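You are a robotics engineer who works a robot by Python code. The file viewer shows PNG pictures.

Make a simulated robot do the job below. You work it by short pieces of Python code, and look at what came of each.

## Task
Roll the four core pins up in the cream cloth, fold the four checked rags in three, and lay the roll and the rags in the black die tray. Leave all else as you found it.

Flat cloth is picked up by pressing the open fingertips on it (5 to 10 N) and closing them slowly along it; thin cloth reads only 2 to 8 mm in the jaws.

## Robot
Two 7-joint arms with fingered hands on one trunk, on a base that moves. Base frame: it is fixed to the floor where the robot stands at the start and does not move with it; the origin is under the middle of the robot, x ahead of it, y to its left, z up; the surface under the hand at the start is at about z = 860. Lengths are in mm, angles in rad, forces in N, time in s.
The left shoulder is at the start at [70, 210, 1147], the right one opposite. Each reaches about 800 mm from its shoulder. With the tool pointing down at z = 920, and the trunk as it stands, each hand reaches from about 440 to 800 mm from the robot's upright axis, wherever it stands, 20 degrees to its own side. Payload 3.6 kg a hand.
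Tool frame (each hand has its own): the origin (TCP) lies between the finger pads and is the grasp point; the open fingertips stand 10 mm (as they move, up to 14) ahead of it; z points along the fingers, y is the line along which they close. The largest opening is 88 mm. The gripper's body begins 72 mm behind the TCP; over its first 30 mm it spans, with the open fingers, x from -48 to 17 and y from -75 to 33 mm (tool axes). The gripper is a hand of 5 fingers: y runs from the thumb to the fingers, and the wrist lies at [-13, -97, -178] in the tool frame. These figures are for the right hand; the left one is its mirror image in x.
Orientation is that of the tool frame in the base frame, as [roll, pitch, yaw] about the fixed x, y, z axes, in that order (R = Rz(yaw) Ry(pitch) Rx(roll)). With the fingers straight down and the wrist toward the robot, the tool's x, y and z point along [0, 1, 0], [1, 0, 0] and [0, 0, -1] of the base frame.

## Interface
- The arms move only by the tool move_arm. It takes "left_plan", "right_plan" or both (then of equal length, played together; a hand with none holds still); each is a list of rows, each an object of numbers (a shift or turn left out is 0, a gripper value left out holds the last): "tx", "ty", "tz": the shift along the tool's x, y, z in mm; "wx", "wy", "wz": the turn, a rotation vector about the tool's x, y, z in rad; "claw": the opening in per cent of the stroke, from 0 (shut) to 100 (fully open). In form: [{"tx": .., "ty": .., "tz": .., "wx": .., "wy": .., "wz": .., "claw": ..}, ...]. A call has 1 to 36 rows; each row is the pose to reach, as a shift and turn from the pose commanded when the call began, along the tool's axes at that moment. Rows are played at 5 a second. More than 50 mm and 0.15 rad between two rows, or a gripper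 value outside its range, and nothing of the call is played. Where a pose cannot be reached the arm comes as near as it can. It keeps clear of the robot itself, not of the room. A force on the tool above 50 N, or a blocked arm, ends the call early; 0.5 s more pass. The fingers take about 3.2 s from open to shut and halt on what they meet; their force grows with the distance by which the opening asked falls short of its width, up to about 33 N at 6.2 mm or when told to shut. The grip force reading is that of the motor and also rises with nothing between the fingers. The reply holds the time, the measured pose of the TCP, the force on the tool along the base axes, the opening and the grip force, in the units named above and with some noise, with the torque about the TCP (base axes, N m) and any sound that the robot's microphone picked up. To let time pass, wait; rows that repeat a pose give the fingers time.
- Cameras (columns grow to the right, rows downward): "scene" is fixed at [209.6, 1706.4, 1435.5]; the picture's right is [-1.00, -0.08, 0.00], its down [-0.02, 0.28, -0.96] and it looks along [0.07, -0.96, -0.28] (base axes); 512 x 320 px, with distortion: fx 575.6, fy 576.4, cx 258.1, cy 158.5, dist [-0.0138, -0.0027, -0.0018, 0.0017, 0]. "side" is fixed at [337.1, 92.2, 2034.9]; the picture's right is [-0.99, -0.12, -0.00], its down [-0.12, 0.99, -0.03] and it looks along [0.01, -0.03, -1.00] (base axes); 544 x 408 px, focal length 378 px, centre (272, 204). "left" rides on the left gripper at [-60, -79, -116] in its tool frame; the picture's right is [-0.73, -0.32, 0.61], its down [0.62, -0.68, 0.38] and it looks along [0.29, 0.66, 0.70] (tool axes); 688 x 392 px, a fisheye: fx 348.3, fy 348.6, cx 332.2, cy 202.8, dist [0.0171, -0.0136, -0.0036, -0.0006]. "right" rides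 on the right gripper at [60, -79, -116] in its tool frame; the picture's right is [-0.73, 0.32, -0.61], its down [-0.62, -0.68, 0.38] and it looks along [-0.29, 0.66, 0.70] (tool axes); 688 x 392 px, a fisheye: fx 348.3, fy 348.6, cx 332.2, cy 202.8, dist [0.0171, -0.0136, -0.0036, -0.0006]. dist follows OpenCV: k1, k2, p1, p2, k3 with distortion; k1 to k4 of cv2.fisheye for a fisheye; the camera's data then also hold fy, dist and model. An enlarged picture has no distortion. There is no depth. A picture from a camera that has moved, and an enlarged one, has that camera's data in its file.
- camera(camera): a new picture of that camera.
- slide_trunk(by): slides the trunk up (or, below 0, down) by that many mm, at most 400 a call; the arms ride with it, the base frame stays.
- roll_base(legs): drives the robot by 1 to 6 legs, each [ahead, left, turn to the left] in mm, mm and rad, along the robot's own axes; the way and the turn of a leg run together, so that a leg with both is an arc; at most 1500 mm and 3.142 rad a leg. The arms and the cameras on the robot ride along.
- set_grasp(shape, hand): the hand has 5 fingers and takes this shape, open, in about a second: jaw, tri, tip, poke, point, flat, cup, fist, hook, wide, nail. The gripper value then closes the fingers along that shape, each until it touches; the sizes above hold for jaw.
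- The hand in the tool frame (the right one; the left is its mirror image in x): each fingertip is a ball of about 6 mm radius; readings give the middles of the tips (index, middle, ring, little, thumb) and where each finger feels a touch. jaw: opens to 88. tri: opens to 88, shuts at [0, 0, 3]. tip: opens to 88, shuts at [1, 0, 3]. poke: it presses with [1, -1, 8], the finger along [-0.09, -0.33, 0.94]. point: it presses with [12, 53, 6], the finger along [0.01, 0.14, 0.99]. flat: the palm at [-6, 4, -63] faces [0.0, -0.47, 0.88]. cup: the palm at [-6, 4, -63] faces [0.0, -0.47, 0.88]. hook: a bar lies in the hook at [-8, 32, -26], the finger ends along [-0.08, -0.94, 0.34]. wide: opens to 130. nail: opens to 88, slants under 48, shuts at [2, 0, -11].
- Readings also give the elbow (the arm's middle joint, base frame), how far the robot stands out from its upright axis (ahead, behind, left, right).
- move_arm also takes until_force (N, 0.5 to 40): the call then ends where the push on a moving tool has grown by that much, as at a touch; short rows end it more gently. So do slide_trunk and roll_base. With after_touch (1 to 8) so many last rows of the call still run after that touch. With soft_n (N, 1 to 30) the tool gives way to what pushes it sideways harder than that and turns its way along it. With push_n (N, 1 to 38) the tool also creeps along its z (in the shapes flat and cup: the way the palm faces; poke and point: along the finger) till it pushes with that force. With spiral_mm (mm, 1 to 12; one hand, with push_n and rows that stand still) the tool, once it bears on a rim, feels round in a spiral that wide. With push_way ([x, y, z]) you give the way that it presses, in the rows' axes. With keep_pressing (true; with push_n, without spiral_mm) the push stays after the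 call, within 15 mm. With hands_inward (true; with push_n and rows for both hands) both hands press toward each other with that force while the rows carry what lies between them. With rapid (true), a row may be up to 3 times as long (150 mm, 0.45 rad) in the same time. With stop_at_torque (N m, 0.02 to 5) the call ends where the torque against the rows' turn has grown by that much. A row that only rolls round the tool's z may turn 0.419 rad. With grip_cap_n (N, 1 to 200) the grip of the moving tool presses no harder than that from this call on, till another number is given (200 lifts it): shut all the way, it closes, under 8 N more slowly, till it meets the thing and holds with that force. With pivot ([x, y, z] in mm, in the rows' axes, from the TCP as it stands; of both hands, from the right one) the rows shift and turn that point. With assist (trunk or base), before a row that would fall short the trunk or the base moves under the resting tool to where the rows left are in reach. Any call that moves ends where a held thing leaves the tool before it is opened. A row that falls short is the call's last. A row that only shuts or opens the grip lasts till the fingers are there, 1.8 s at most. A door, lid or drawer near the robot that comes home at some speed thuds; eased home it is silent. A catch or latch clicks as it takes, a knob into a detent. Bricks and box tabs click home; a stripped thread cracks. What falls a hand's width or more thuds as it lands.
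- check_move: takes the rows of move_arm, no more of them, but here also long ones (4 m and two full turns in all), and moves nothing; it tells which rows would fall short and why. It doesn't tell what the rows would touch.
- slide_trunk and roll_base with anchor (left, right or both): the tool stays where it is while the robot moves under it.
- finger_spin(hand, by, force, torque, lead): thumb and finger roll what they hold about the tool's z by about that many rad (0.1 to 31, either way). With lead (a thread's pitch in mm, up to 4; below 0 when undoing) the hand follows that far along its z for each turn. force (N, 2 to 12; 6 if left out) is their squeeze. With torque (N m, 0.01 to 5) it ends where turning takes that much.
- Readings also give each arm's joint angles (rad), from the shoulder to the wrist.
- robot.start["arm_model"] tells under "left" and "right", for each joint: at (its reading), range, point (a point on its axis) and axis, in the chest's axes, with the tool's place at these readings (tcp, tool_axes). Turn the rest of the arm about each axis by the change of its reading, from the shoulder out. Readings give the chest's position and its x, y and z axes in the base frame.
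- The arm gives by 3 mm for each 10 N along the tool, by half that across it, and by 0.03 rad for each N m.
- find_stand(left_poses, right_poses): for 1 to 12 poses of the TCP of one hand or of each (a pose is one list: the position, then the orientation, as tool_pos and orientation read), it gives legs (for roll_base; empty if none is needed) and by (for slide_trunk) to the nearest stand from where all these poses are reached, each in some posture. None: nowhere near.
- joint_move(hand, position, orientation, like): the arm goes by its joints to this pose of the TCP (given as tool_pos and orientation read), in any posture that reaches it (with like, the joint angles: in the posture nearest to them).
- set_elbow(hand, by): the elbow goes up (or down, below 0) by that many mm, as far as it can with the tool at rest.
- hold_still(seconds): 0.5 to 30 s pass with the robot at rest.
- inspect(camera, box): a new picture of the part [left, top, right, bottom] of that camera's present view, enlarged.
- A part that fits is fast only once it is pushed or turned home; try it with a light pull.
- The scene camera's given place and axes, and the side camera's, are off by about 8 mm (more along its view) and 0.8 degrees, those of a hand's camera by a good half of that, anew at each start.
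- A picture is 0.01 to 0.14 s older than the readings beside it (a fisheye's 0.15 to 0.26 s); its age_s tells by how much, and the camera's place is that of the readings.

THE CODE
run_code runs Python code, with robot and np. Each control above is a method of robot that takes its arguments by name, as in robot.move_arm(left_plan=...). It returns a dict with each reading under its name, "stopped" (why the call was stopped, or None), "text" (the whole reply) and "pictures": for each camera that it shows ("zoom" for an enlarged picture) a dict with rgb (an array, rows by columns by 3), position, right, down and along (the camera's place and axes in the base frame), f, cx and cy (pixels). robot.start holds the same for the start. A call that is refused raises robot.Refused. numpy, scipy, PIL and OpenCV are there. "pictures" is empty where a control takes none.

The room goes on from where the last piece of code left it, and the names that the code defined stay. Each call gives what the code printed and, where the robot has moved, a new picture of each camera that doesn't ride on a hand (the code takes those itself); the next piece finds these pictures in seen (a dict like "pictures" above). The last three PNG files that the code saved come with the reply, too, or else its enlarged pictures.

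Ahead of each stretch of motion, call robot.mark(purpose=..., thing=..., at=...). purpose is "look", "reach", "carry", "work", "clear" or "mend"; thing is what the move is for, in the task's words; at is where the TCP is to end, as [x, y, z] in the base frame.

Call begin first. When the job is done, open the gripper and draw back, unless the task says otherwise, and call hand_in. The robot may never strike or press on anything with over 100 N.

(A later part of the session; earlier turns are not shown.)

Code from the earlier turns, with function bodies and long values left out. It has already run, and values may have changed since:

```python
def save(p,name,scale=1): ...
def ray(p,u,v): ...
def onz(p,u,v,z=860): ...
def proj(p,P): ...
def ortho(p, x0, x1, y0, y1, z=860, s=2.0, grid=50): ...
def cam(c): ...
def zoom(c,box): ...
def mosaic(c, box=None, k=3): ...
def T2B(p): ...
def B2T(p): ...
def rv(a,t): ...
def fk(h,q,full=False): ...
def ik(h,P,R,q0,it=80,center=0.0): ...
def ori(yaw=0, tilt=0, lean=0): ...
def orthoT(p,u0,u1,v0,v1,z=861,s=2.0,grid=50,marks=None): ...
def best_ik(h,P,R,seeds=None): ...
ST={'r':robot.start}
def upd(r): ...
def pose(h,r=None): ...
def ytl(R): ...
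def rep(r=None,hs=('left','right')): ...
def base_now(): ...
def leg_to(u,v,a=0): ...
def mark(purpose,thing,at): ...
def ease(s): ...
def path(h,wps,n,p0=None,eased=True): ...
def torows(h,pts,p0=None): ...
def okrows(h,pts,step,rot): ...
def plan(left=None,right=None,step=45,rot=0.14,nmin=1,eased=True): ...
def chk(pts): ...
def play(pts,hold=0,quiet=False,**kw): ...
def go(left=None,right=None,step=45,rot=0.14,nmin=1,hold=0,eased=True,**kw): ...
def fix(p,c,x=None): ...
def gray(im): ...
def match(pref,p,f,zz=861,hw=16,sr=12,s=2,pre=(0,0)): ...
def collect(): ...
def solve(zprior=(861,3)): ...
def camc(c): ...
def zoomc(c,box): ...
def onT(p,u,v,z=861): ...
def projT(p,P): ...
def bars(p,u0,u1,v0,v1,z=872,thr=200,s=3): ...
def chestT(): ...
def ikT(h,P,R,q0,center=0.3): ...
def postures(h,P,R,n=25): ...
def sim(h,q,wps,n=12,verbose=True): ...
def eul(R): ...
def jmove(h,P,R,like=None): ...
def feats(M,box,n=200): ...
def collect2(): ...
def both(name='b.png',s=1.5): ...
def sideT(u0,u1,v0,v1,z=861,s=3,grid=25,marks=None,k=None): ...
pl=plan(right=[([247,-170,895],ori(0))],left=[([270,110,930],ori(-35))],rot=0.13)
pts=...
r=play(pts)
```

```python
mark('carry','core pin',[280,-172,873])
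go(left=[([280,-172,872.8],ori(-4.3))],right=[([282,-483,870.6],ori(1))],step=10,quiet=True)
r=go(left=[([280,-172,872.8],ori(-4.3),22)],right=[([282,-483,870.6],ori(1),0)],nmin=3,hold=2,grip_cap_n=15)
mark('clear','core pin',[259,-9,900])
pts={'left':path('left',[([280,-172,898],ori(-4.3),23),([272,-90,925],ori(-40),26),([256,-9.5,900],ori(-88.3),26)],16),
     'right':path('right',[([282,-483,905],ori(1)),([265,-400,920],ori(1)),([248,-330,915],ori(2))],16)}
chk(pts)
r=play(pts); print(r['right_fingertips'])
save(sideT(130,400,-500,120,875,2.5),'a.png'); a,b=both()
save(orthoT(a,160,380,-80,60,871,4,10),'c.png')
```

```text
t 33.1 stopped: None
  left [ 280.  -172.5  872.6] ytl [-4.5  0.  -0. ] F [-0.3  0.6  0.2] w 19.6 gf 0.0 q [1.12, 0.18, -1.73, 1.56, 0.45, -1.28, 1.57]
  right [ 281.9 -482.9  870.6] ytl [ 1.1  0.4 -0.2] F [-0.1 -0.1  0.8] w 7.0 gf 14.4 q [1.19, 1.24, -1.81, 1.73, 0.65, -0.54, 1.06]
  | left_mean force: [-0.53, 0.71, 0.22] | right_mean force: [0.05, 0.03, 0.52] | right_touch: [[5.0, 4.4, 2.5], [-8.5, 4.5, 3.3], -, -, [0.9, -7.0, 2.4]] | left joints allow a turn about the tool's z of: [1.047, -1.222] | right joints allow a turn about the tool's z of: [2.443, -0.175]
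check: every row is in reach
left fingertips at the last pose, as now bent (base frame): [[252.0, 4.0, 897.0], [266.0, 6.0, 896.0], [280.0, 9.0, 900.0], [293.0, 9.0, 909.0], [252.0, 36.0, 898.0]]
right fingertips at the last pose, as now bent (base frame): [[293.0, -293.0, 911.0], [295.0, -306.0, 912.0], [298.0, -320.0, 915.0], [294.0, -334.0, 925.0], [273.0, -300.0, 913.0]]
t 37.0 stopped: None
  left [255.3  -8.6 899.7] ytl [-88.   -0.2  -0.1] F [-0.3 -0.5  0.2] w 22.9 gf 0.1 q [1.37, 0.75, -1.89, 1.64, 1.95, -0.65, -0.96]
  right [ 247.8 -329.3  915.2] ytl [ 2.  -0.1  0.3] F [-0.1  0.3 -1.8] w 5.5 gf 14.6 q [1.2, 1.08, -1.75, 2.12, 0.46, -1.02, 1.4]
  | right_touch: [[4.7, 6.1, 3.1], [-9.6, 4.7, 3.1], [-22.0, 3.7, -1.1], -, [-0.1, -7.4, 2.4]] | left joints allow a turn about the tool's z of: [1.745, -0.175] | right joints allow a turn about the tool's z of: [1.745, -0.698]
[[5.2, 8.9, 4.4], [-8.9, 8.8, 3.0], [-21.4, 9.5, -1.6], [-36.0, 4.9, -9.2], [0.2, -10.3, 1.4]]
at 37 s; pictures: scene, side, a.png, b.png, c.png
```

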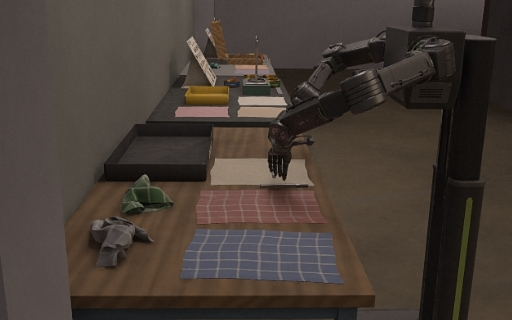

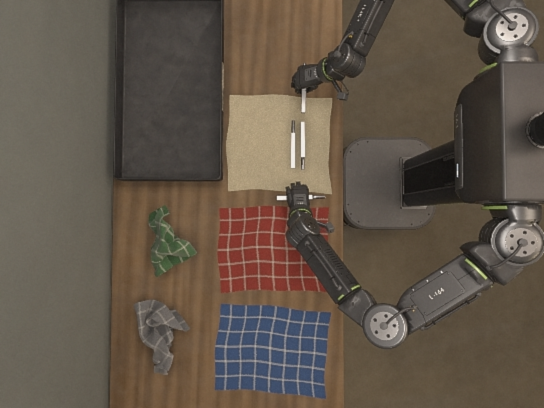

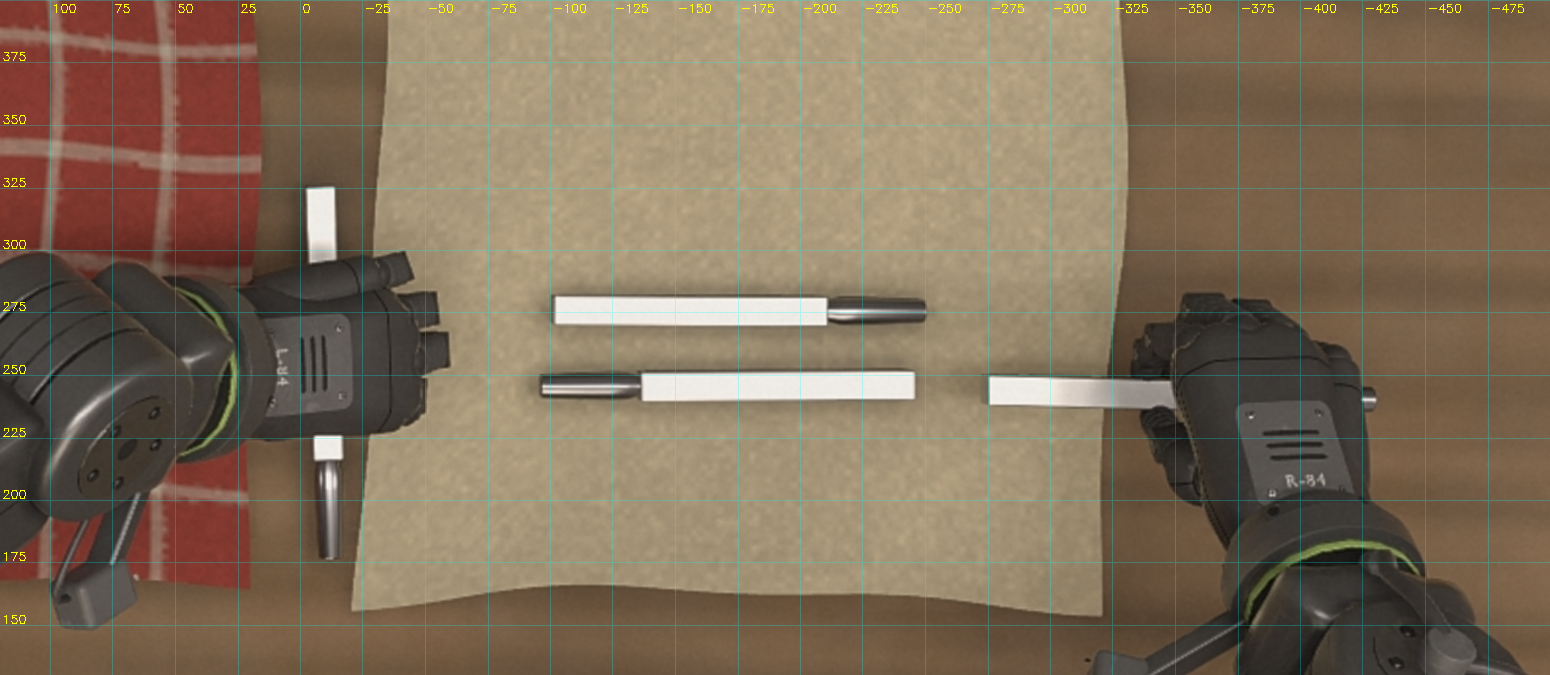

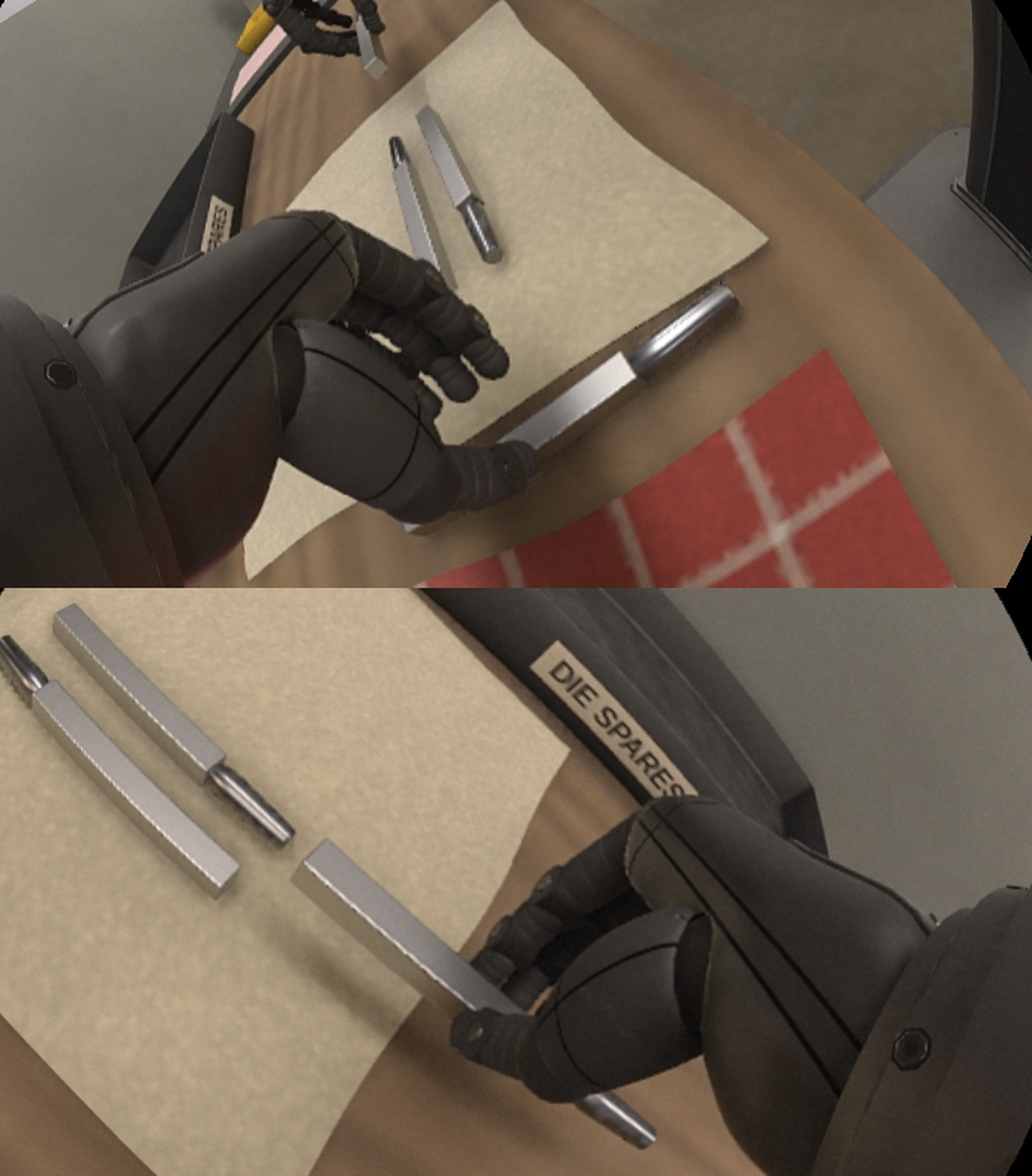

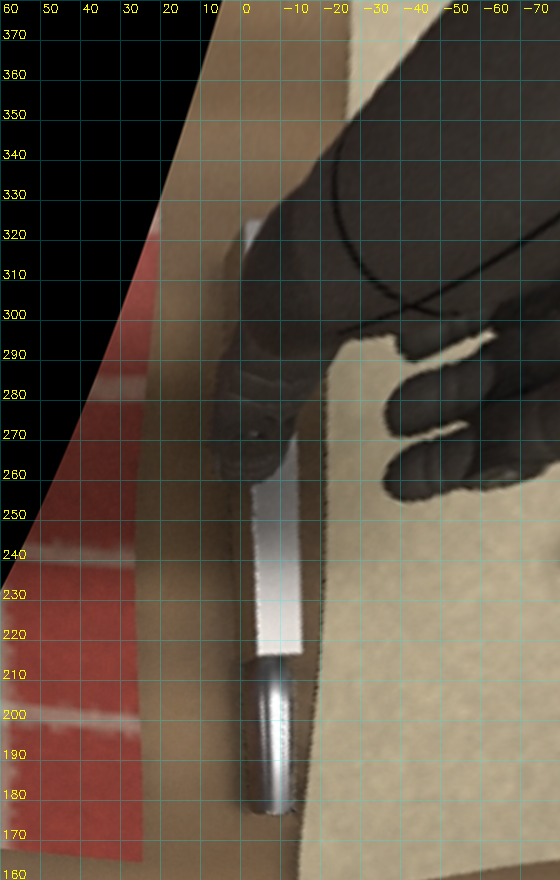

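```python
mark('carry','core pin',[248,-167,890])
go(left=[([256,-8.5,871.3],ori(-88.3))],right=[([248,-200,905],ori(3.2)),([248,-167,892],ori(3.2))],nmin=6,quiet=True)
r=go(left=[([256,-8.5,871.3],ori(-88.3),0)],nmin=3,hold=2,grip_cap_n=15); rep(hs=('right',))
save(sideT(190,330,-300,-40,880,5,10),'a.png'); a,b=both()
```

```text
t 41.1 stopped: None
  left [255.7  -8.5 871.1] ytl [-88.5  -0.3   0.2] F [-0.2  0.4 -0.4] w 9.0 gf 14.4 q [1.32, 0.72, -1.91, 1.58, 1.98, -0.61, -1.03]
  | left_mean force: [-0.23, -0.11, 0.02] | left_touch: [[-4.8, 6.0, 3.1], [9.1, 4.3, 3.2], [22.5, 4.3, -0.2], -, [-0.2, -5.8, 2.5]] | right_mean force: [-0.04, -0.23, -1.86] | right_touch: [[3.9, 6.0, 3.2], [-9.3, 5.2, 2.7], [-21.2, 4.0, -1.3], -, [0.7, -6.7, 2.2]] | left joints allow a turn about the tool's z of: [2.094, -0.175]
t 41.1 stopped: None
  right [ 248.4 -167.8  890.9] ytl [ 3.2 -0.2 -0.3] F [-0.  -0.4 -2.1] w 5.4 gf 15.4 q [1.13, 0.57, -1.74, 1.97, 0.39, -1.32, 1.58]
  | left_mean force: [-0.23, -0.11, 0.02] | left_touch: [[-4.8, 6.0, 3.1], [9.1, 4.3, 3.2], [22.5, 4.3, -0.2], -, [-0.2, -5.8, 2.5]] | right_mean force: [-0.04, -0.23, -1.86] | right_touch: [[3.9, 6.0, 3.2], [-9.3, 5.2, 2.7], [-21.2, 4.0, -1.3], -, [0.7, -6.7, 2.2]] | left joints allow a turn about the tool's z of: [2.094, -0.175]
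at 41 s; pictures: scene, side, a.png, b.png
```

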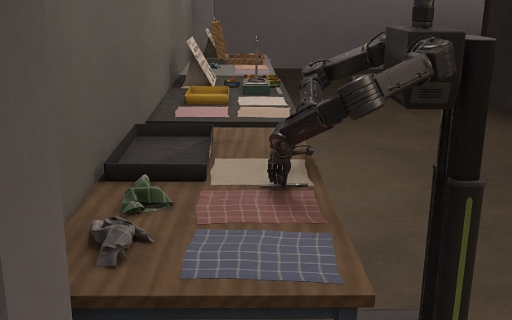

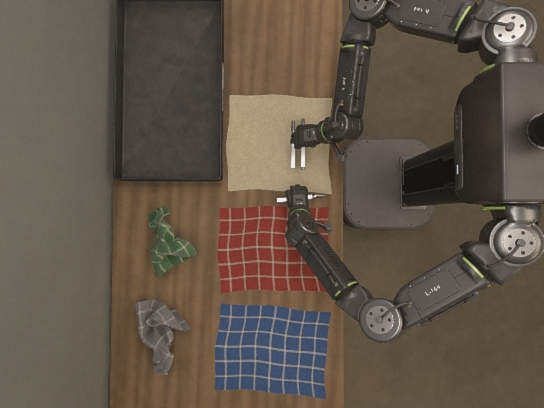

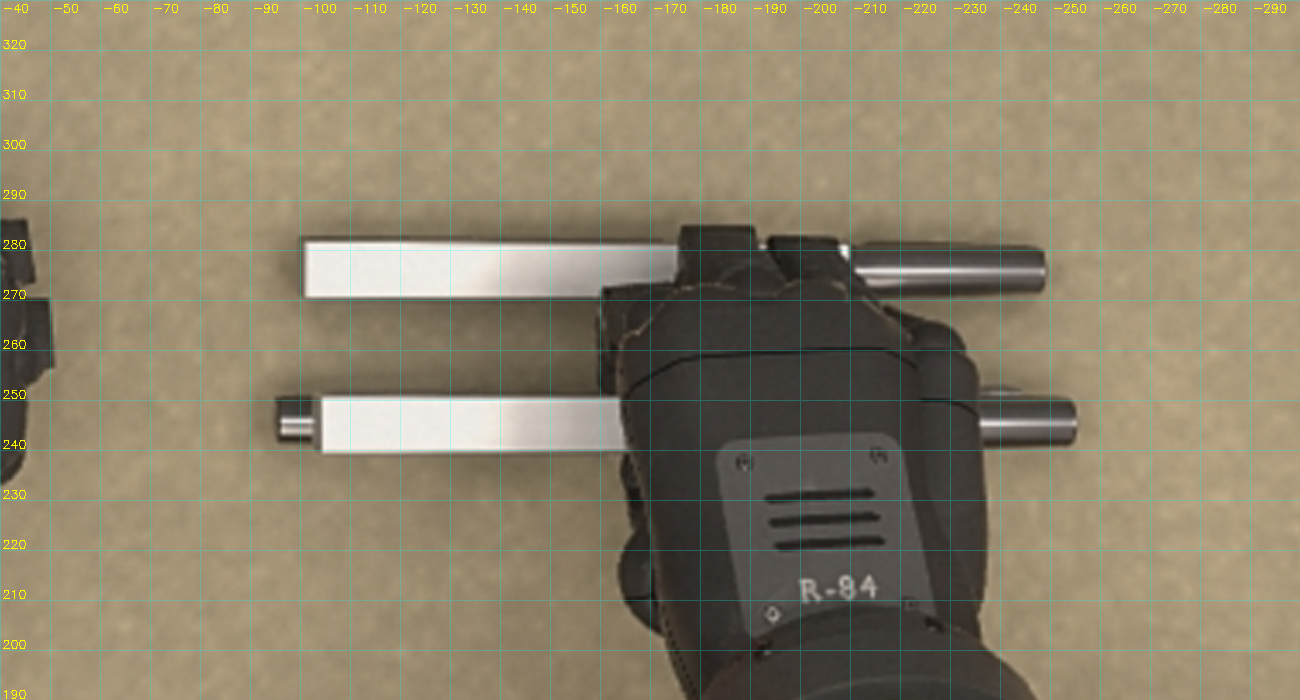

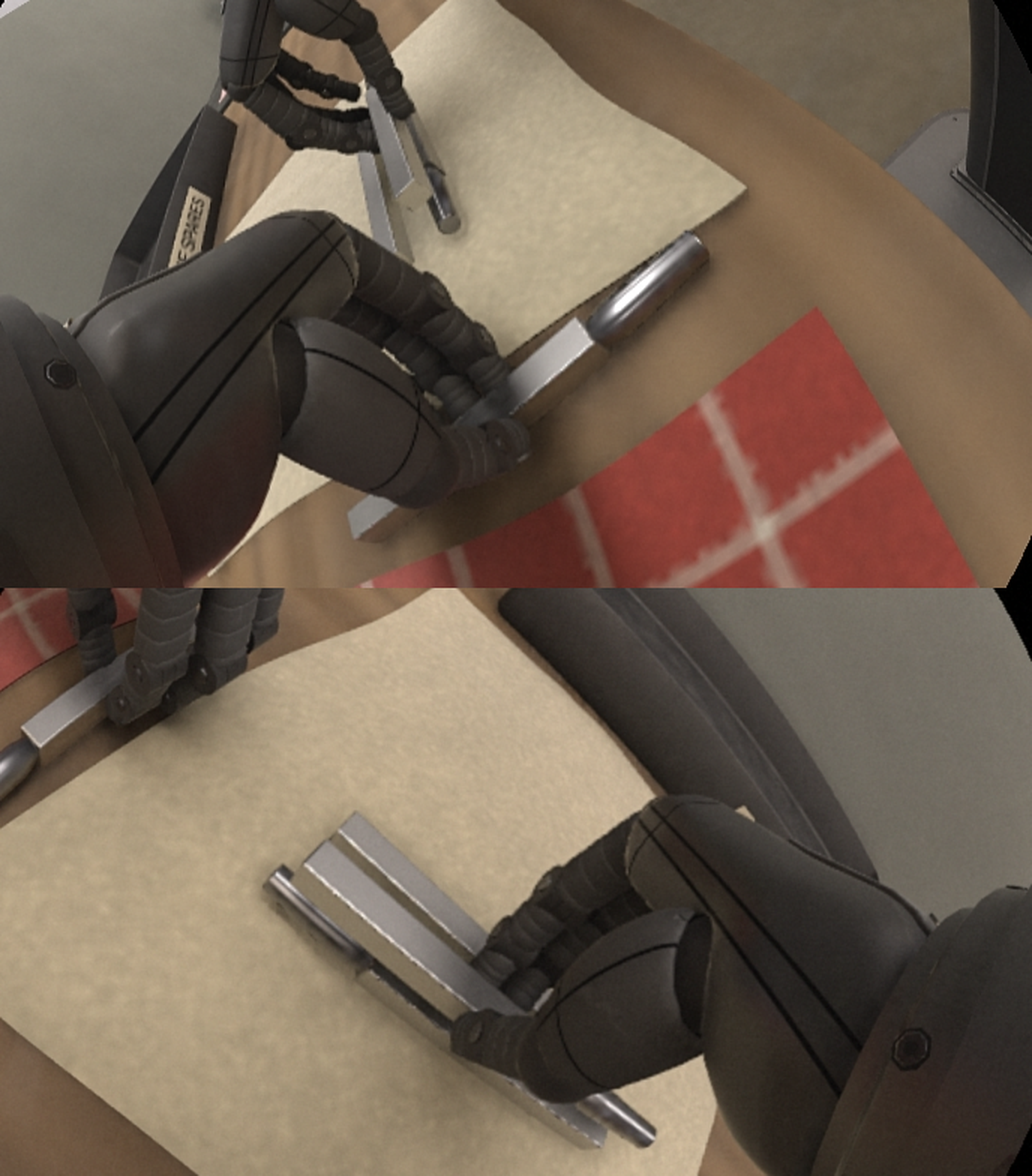

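```python
mark('carry','core pin',[248.3,-167.5,883])
go(right=[([248.3,-167.5,883.3],ori(3.2))],nmin=3,quiet=True)
mark('clear','core pin',[248,-167,905])
go(right=[([248.3,-167.5,883.3],ori(3.2),22)],nmin=2,hold=1)
pts={'right':path('right',[([248.3,-168,908],ori(3.2),23),([235,-290,930],ori(2),32),([200,-400,930],ori(0),40)],17),
     'left':path('left',[([256,-8.5,905],ori(-88.3)),([270,-50,920],ori(-45)),([279,-172,896],ori(-2))],17)}
chk(pts)
mark('carry','core pin',[279,-172,896])
r=play(pts)
save(sideT(190,330,-300,-40,884,5,10),'a.png'); a,b=both()
```

```text
t 43.6 stopped: None
  right [ 247.4 -167.8  882.9] ytl [3.2 0.3 0.3] F [ 0.2 -0.   0. ] w 18.3 gf 0.0 q [1.12, 0.57, -1.74, 1.95, 0.39, -1.29, 1.59]
  | left_touch: [[-4.0, 5.9, 3.0], [8.9, 4.6, 3.1], [23.0, 3.0, -0.4], -, [0.1, -6.0, 2.0]] | right joints allow a turn about the tool's z of: [1.92, -1.047]
check: every row is in reach
left fingertips at the last pose, as now bent (base frame): [[307.0, -142.0, 893.0], [305.0, -128.0, 893.0], [304.0, -115.0, 896.0], [301.0, -102.0, 906.0], [288.0, -139.0, 894.0]]
right fingertips at the last pose, as now bent (base frame): [[260.0, -368.0, 926.0], [262.0, -382.0, 927.0], [263.0, -395.0, 930.0], [264.0, -408.0, 940.0], [228.0, -376.0, 927.0]]
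t 48.5 stopped: None
  right [ 199.5 -399.9  930.2] ytl [ 0.  -0.1  0.2] F [0.2 0.6 0.2] w 33.8 gf 0.1 q [1.22, 1.38, -1.8, 2.27, 0.44, -0.92, 1.34]
  left [ 279.8 -172.7  895.6] ytl [-1.9 -0.2  0.2] F [-0.5  0.2 -1.5] w 6.8 gf 14.5 q [1.21, 0.17, -1.77, 1.61, 0.53, -1.33, 1.64]
  | left_touch: [[-5.0, 6.4, 3.4], [9.2, 5.2, 3.1], [23.1, 5.0, 0.1], -, [0.9, -6.8, 1.8]] | left joints allow a turn about the tool's z of: [1.047, -1.047] | right joints allow a turn about the tool's z of: [0.524, -0.524]
at 49 s; pictures: scene, side, a.png, b.png
```

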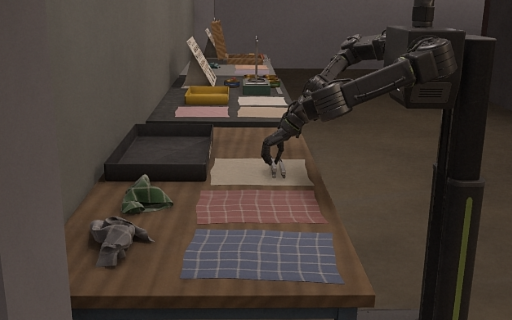

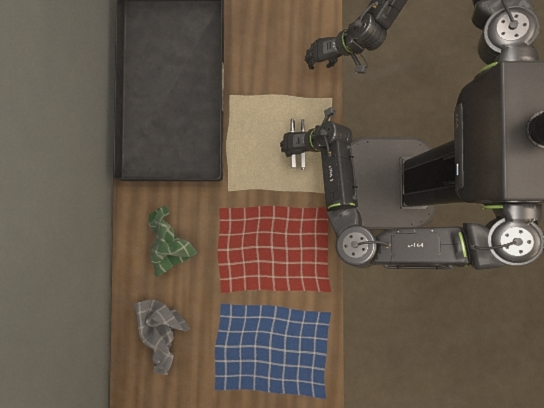

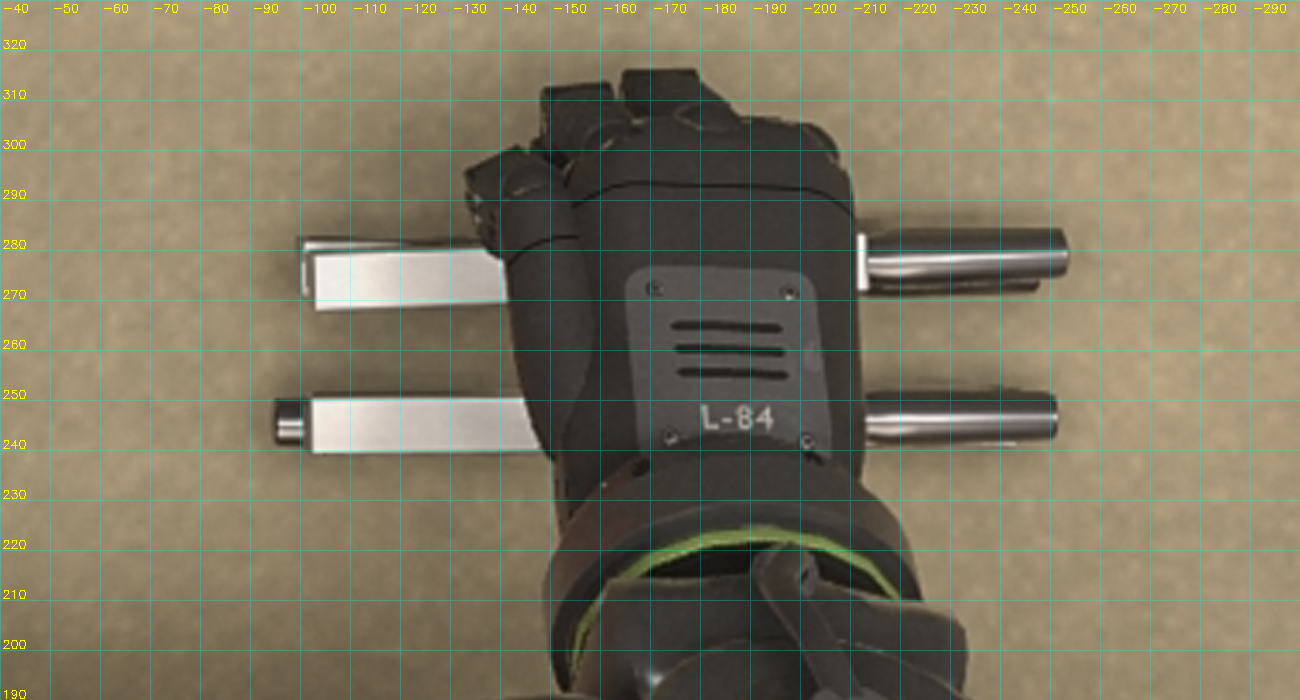

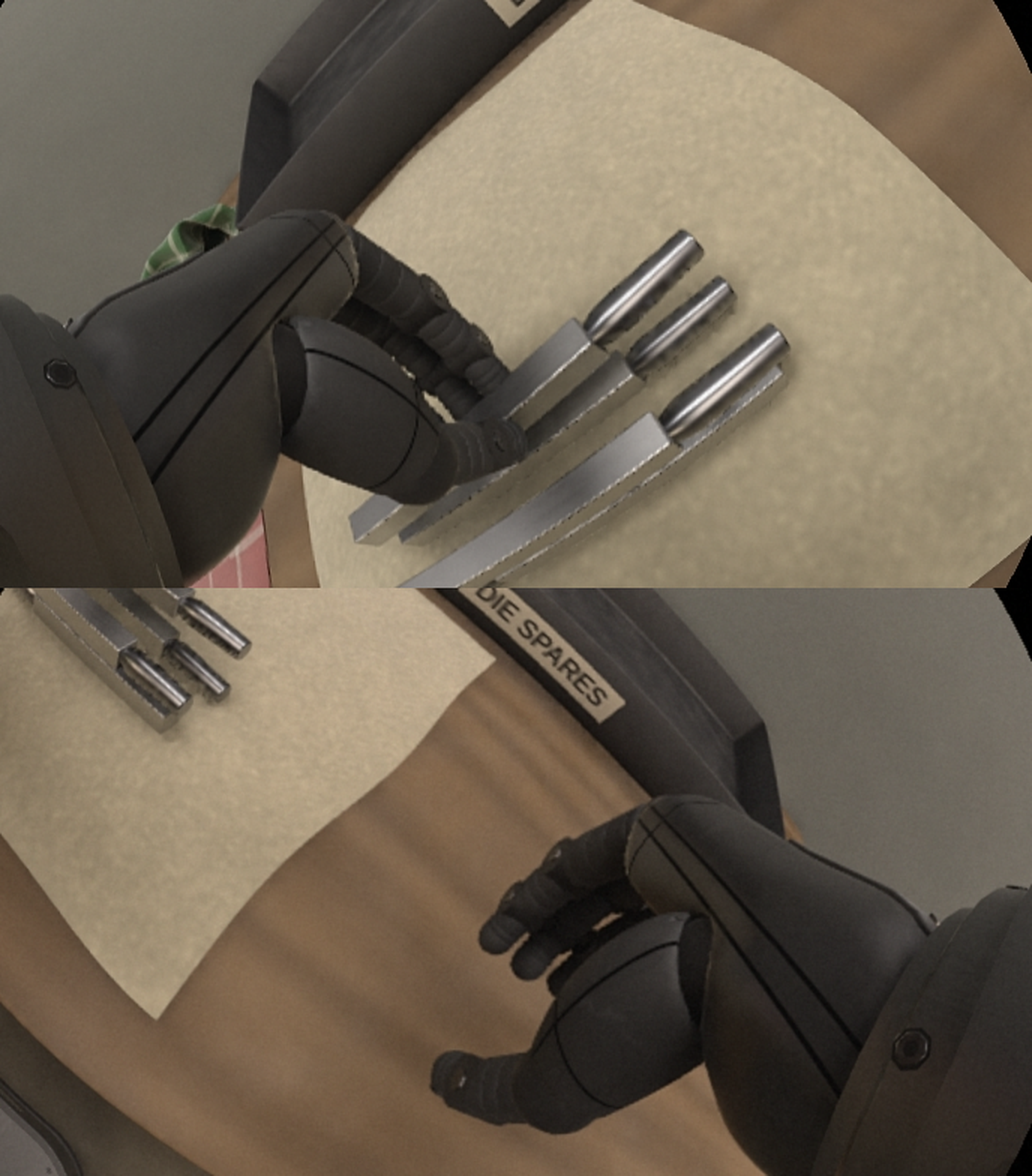

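```python
mark('carry','core pin',[279.3,-171,884])
go(left=[([279.3,-171,884],ori(-4.2))],nmin=3,quiet=True)
go(left=[([279.3,-171,884],ori(-4.2),20)],nmin=2,hold=1,quiet=True)
mark('work','core pins',[262,-174,873])
go(left=[([279,-171,899],ori(-4.2),21),([268,-173,902],ori(-3),60),([262,-174,893],ori(-2),66)],nmin=7,hold=1)
print(ST['r']['left_fingertips'])
save(sideT(190,330,-300,-40,884,5,10),'a.png'); a,b=both()
```

```text
t 52.7 stopped: None
  left [ 261.  -174.4  892.7] ytl [-2.4  0.1  0. ] F [-0.1  0.4  0.7] w 56.1 gf 0.1 q [1.22, 0.17, -1.81, 1.66, 0.52, -1.35, 1.7]
  | left joints allow a turn about the tool's z of: [1.047, -1.222]
[[-5.3, 34.8, 3.6], [8.6, 34.8, 3.3], [23.4, 34.9, 0.1], [36.2, 36.9, -10.9], [0.5, -35.2, 1.8]]
at 53 s; pictures: scene, side, a.png, b.png
```

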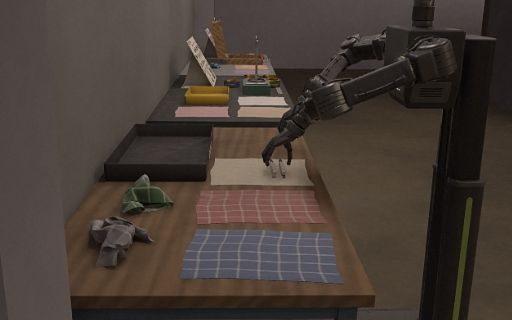

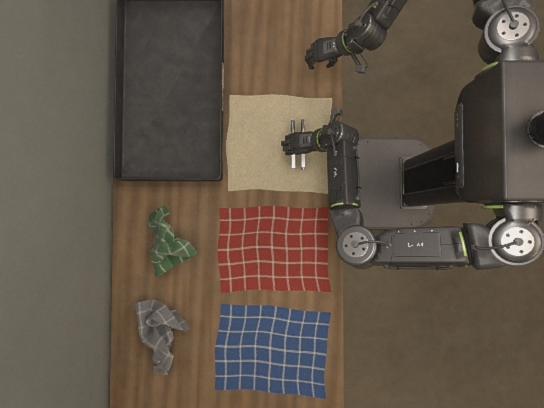

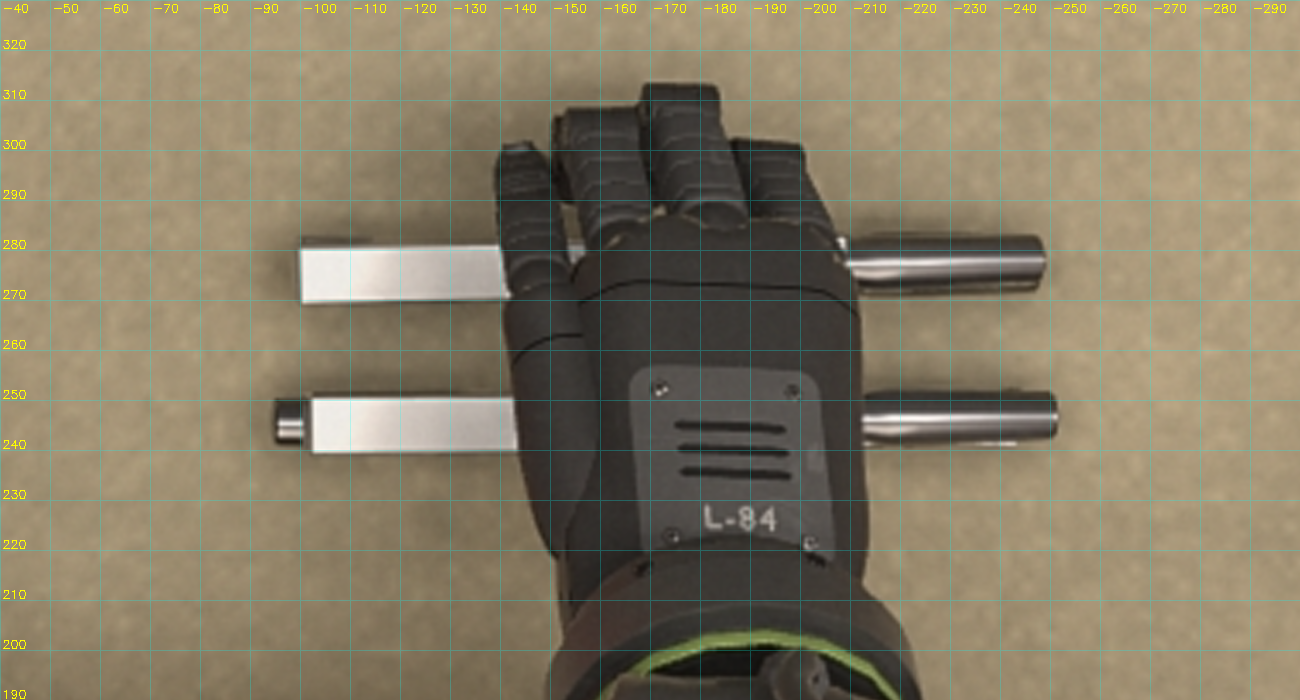

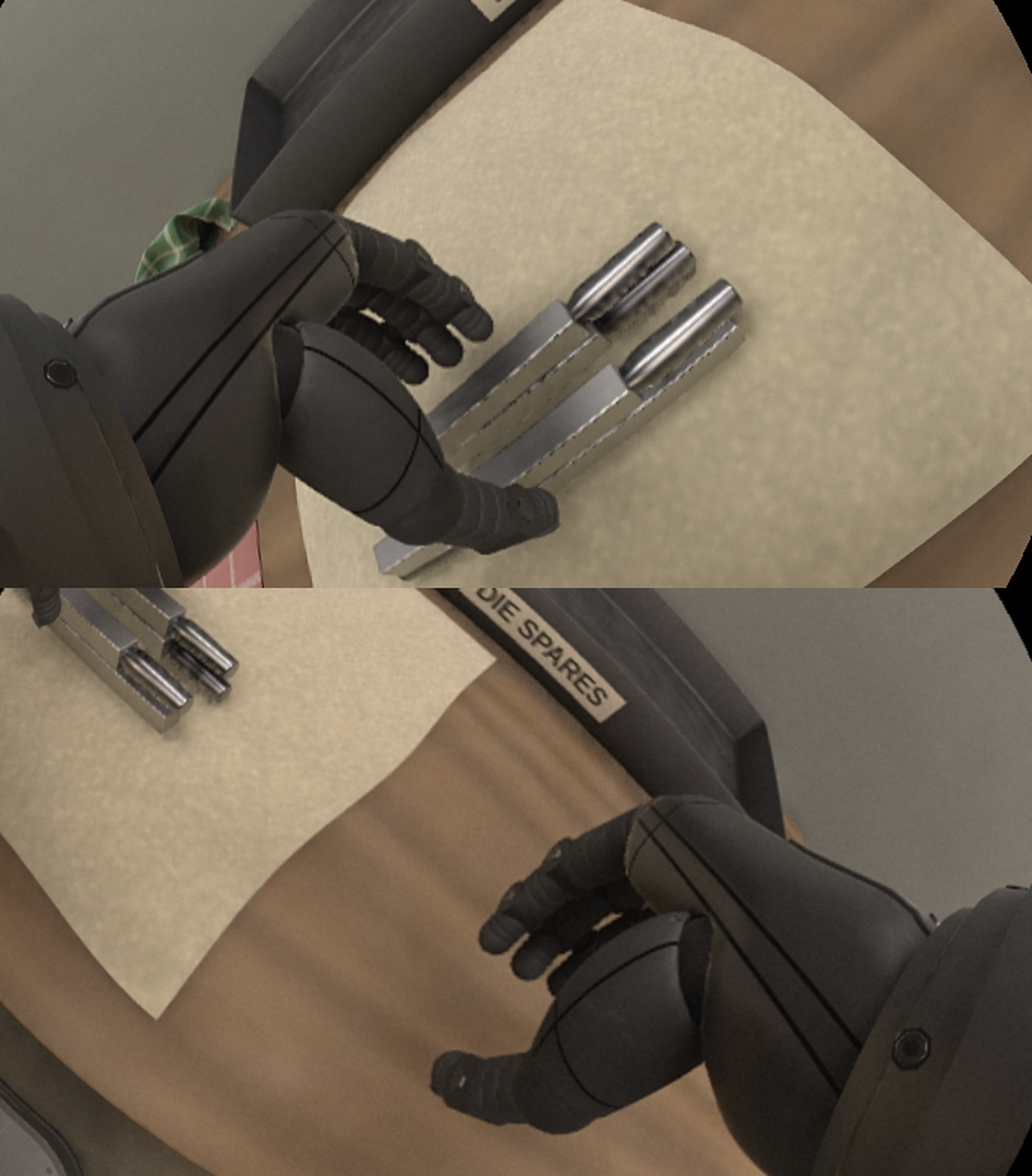

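```python
mark('work','core pins',[262,-172,872.6])
go(left=[([262,-172,872.6],ori(-1))],step=9,quiet=True)
r=go(left=[([262,-172,872.6],ori(-1),21)],nmin=8,hold=2,eased=False,grip_cap_n=12)
print(ST['r']['left_fingertips'])
save(sideT(130,500,-340,0,870,3,25),'a.png'); a,b=both()
save(zoom('scene',[230,140,316,194]),'c.png',2)
```

```text
t 57.8 stopped: None
  left [ 262.  -171.7  872.8] ytl [-1.   0.2  0.1] F [-1.1  0.3  1. ] w 22.5 gf 12.0 q [1.18, 0.16, -1.82, 1.61, 0.49, -1.33, 1.72]
  | left_mean force: [-0.64, -0.19, 1.15] | left_touch: [[-5.9, 13.9, 2.9], [9.3, 14.3, 3.0], [22.7, 14.1, 0.0], [36.1, 11.1, -9.9], [-0.6, -10.4, 1.5]] | right_mean force: [0.38, 0.34, 0.12] | left joints allow a turn about the tool's z of: [1.222, -1.222]
[[-4.9, 17.7, 3.1], [8.9, 18.1, 3.7], [22.7, 19.0, 0.1], [36.6, 16.3, -10.1], [-0.6, -14.4, 2.7]]
at 60 s; pictures: scene, side, a.png, b.png, c.png
```

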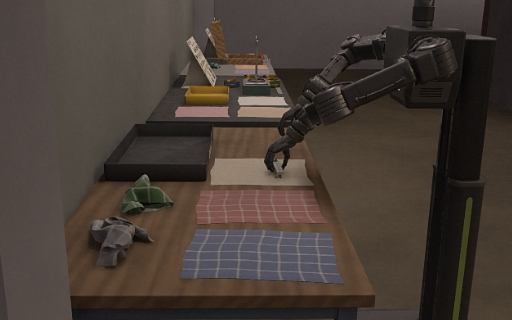

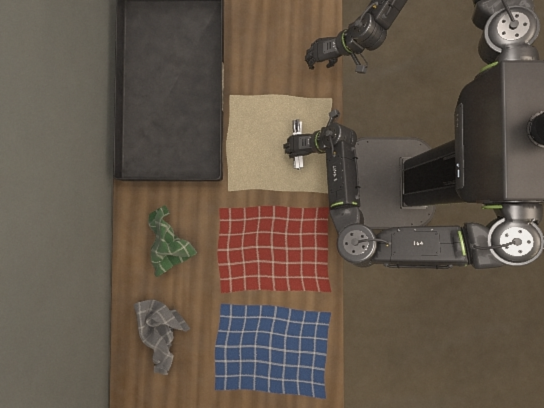

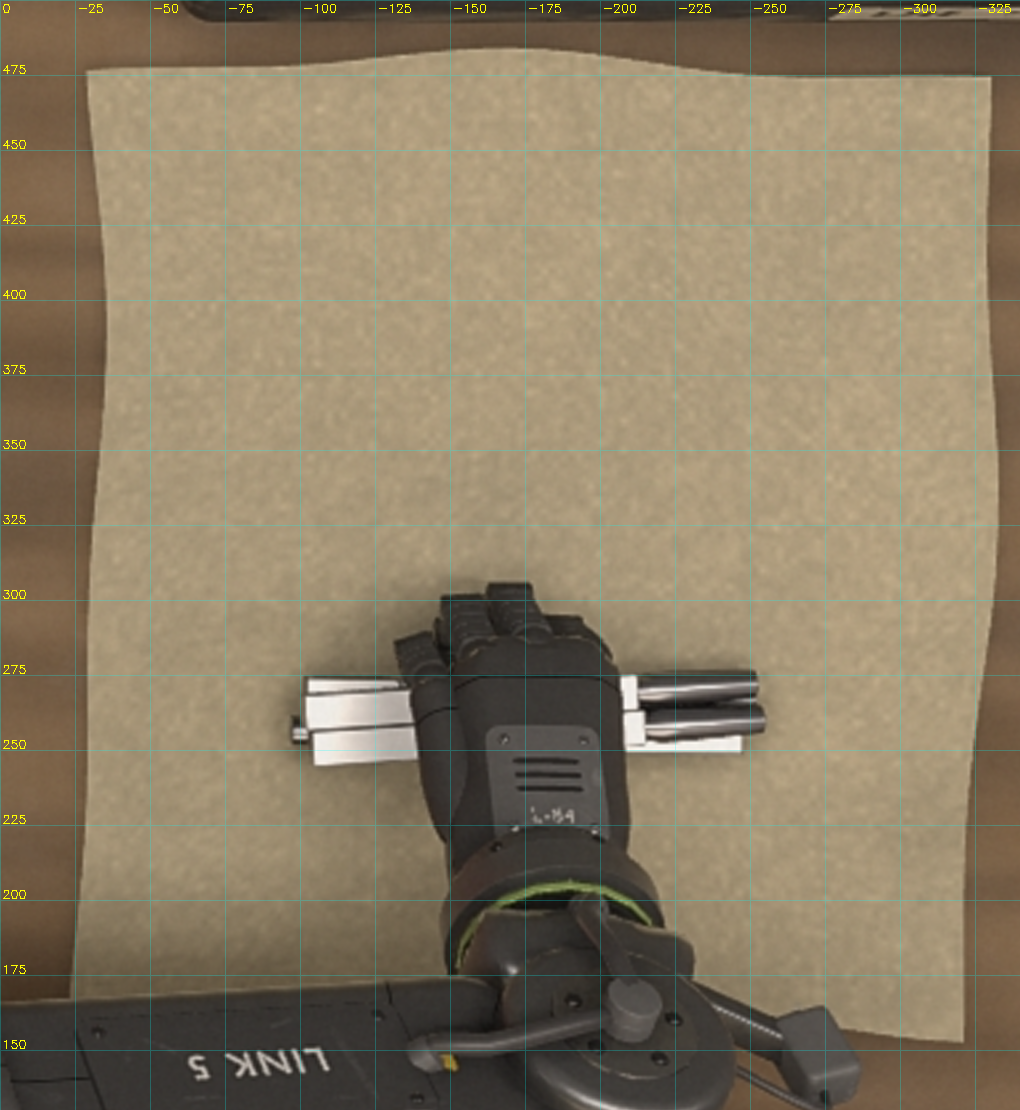

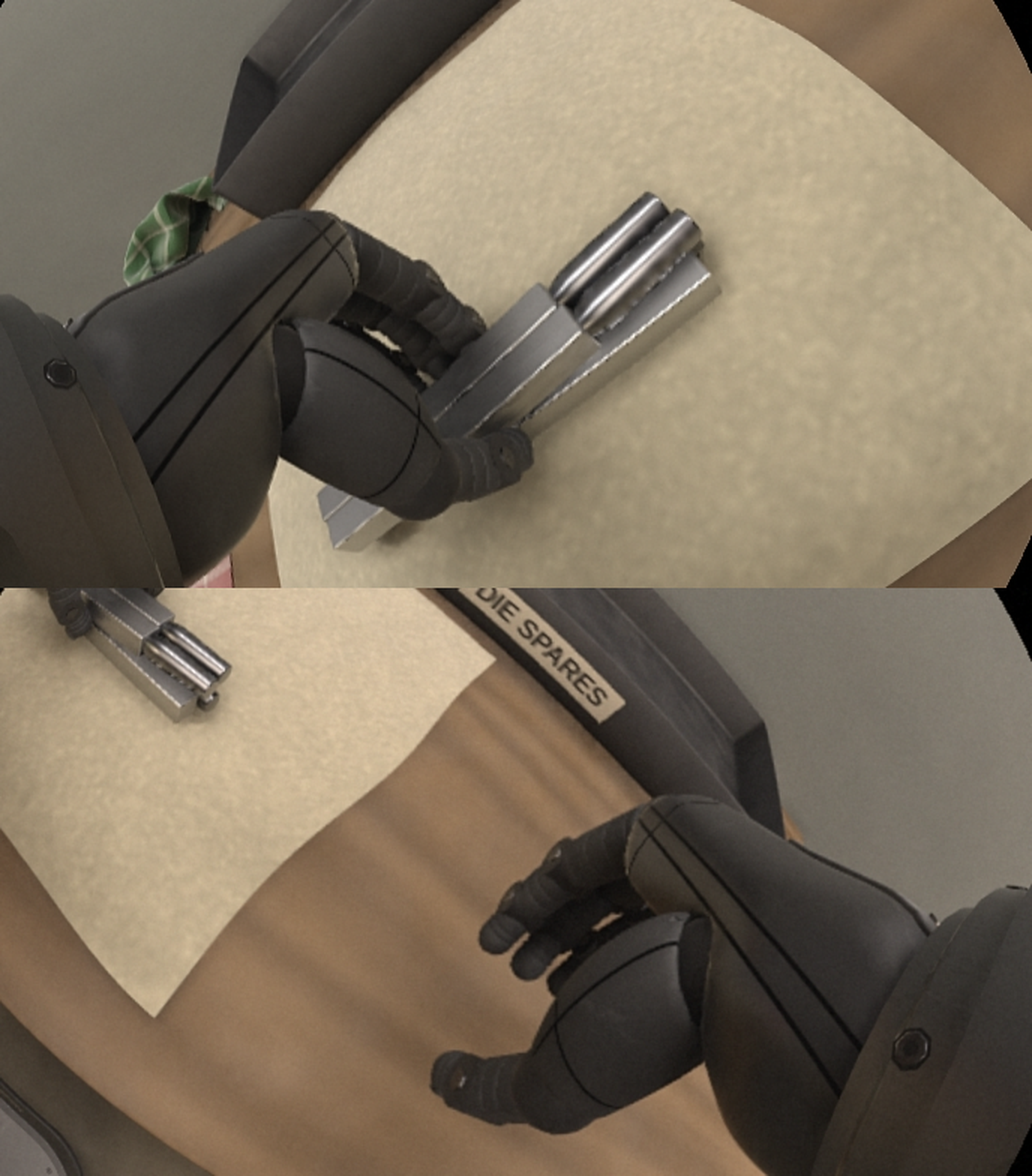

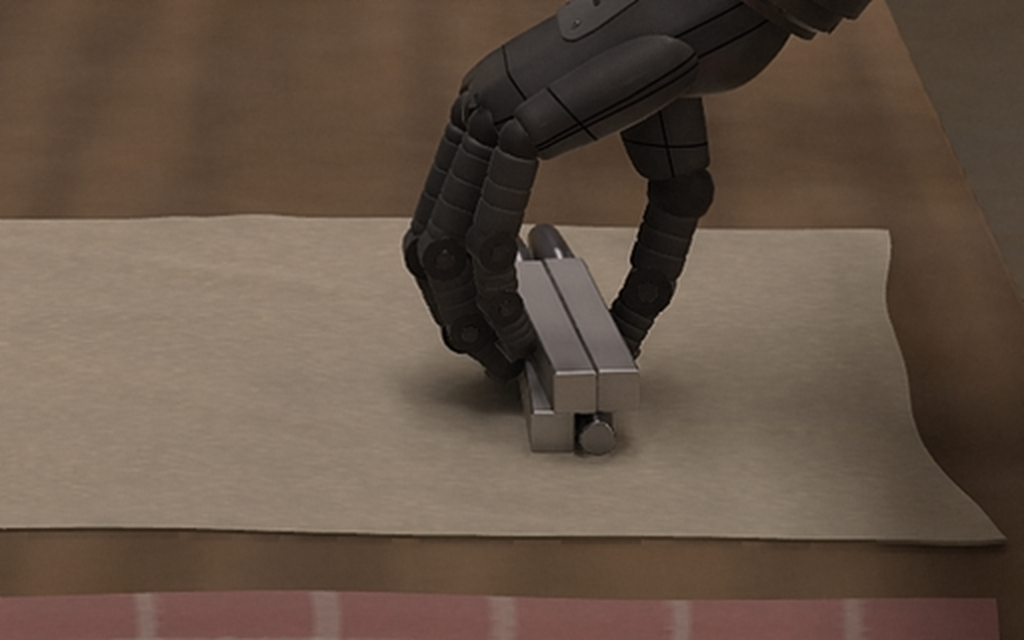

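```python
mark('clear','core pins',[262,-172,905])
go(left=[([262,-172,872.6],ori(-1),44)],nmin=2,hold=1,quiet=True,grip_cap_n=200)
mark('reach','cream cloth',[191,-72,873])
pts={'left':path('left',[([262,-172,902],ori(-1),44),([215,-100,905],ori(-1,-2),36),([192,-72,876],ori(0,-3),34)],9),
     'right':path('right',[([190,-320,910],ori(0,-2),36),([185,-275,876],ori(0,-3),34)],9)}
chk(pts); r=play(pts,hold=1); print(r['left_fingertips'],r['right_fingertips'])
def tipsT(h,r=None):
    r=r or ST['r']; p,R=pose(h,r); return p+np.array(r[h+'_fingertips'])@R.T
print(tipsT('left'),tipsT('right'))
save(sideT(130,500,-340,0,870,3,25),'a.png'); a,b=both()
save(np.hstack([orthoT(a,130,290,-140,0,861.5,4,10),orthoT(b,130,290,-340,-200,861.5,4,10)]),'c.png')
```

```text
check: every row is in reach
left fingertips at the last pose, as now bent (base frame): [[225.0, -51.0, 874.0], [223.0, -37.0, 874.0], [222.0, -23.0, 877.0], [221.0, -10.0, 887.0], [174.0, -52.0, 872.0]]
right fingertips at the last pose, as now bent (base frame): [[239.0, -244.0, 872.0], [240.0, -258.0, 872.0], [243.0, -272.0, 876.0], [245.0, -285.0, 887.0], [193.0, -254.0, 872.0]]
t 63.8 stopped: None
  left [192.  -71.5 876.1] ytl [-0.2 -2.8 -0.2] F [-0.4  0.   0.5] w 30.8 gf 0.0 q [1.44, 0.35, -2.24, 2.08, 0.39, -1.36, 2.17]
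  right [ 185.2 -274.9  875.6] ytl [ 0.  -2.8 -0.2] F [ 0.3 -0.   0. ] w 30.8 gf 0.0 q [1.05, 0.94, -1.85, 2.24, 0.13, -1.26, 1.7]
  | left joints allow a turn about the tool's z of: [6.283, -0.873] | right joints allow a turn about the tool's z of: [0.175, -1.222]
[[-5.2, 21.8, 2.6], [8.5, 21.3, 2.2], [23.5, 21.3, 0.0], [36.4, 24.3, -10.2], [-0.3, -22.1, 3.3]] [[4.5, 21.3, 3.1], [-9.1, 20.7, 3.0], [-22.8, 21.9, 1.0], [-35.9, 23.4, -10.5], [-0.3, -21.7, 3.2]]
[[213.9 -76.8 874.6]
 [213.4 -63.1 874.9]
 [213.3 -48.1 877.1]
 [215.9 -35.2 887.4]
 [170.1 -71.8 871.7]] [[ 206.6 -270.4  873.5]
 [ 206.  -284.   873.6]
 [ 207.1 -297.7  875.7]
 [ 208.  -310.8  887.3]
 [ 163.6 -275.2  871.4]]
at 64 s; pictures: scene, side, a.png, b.png, c.png
```

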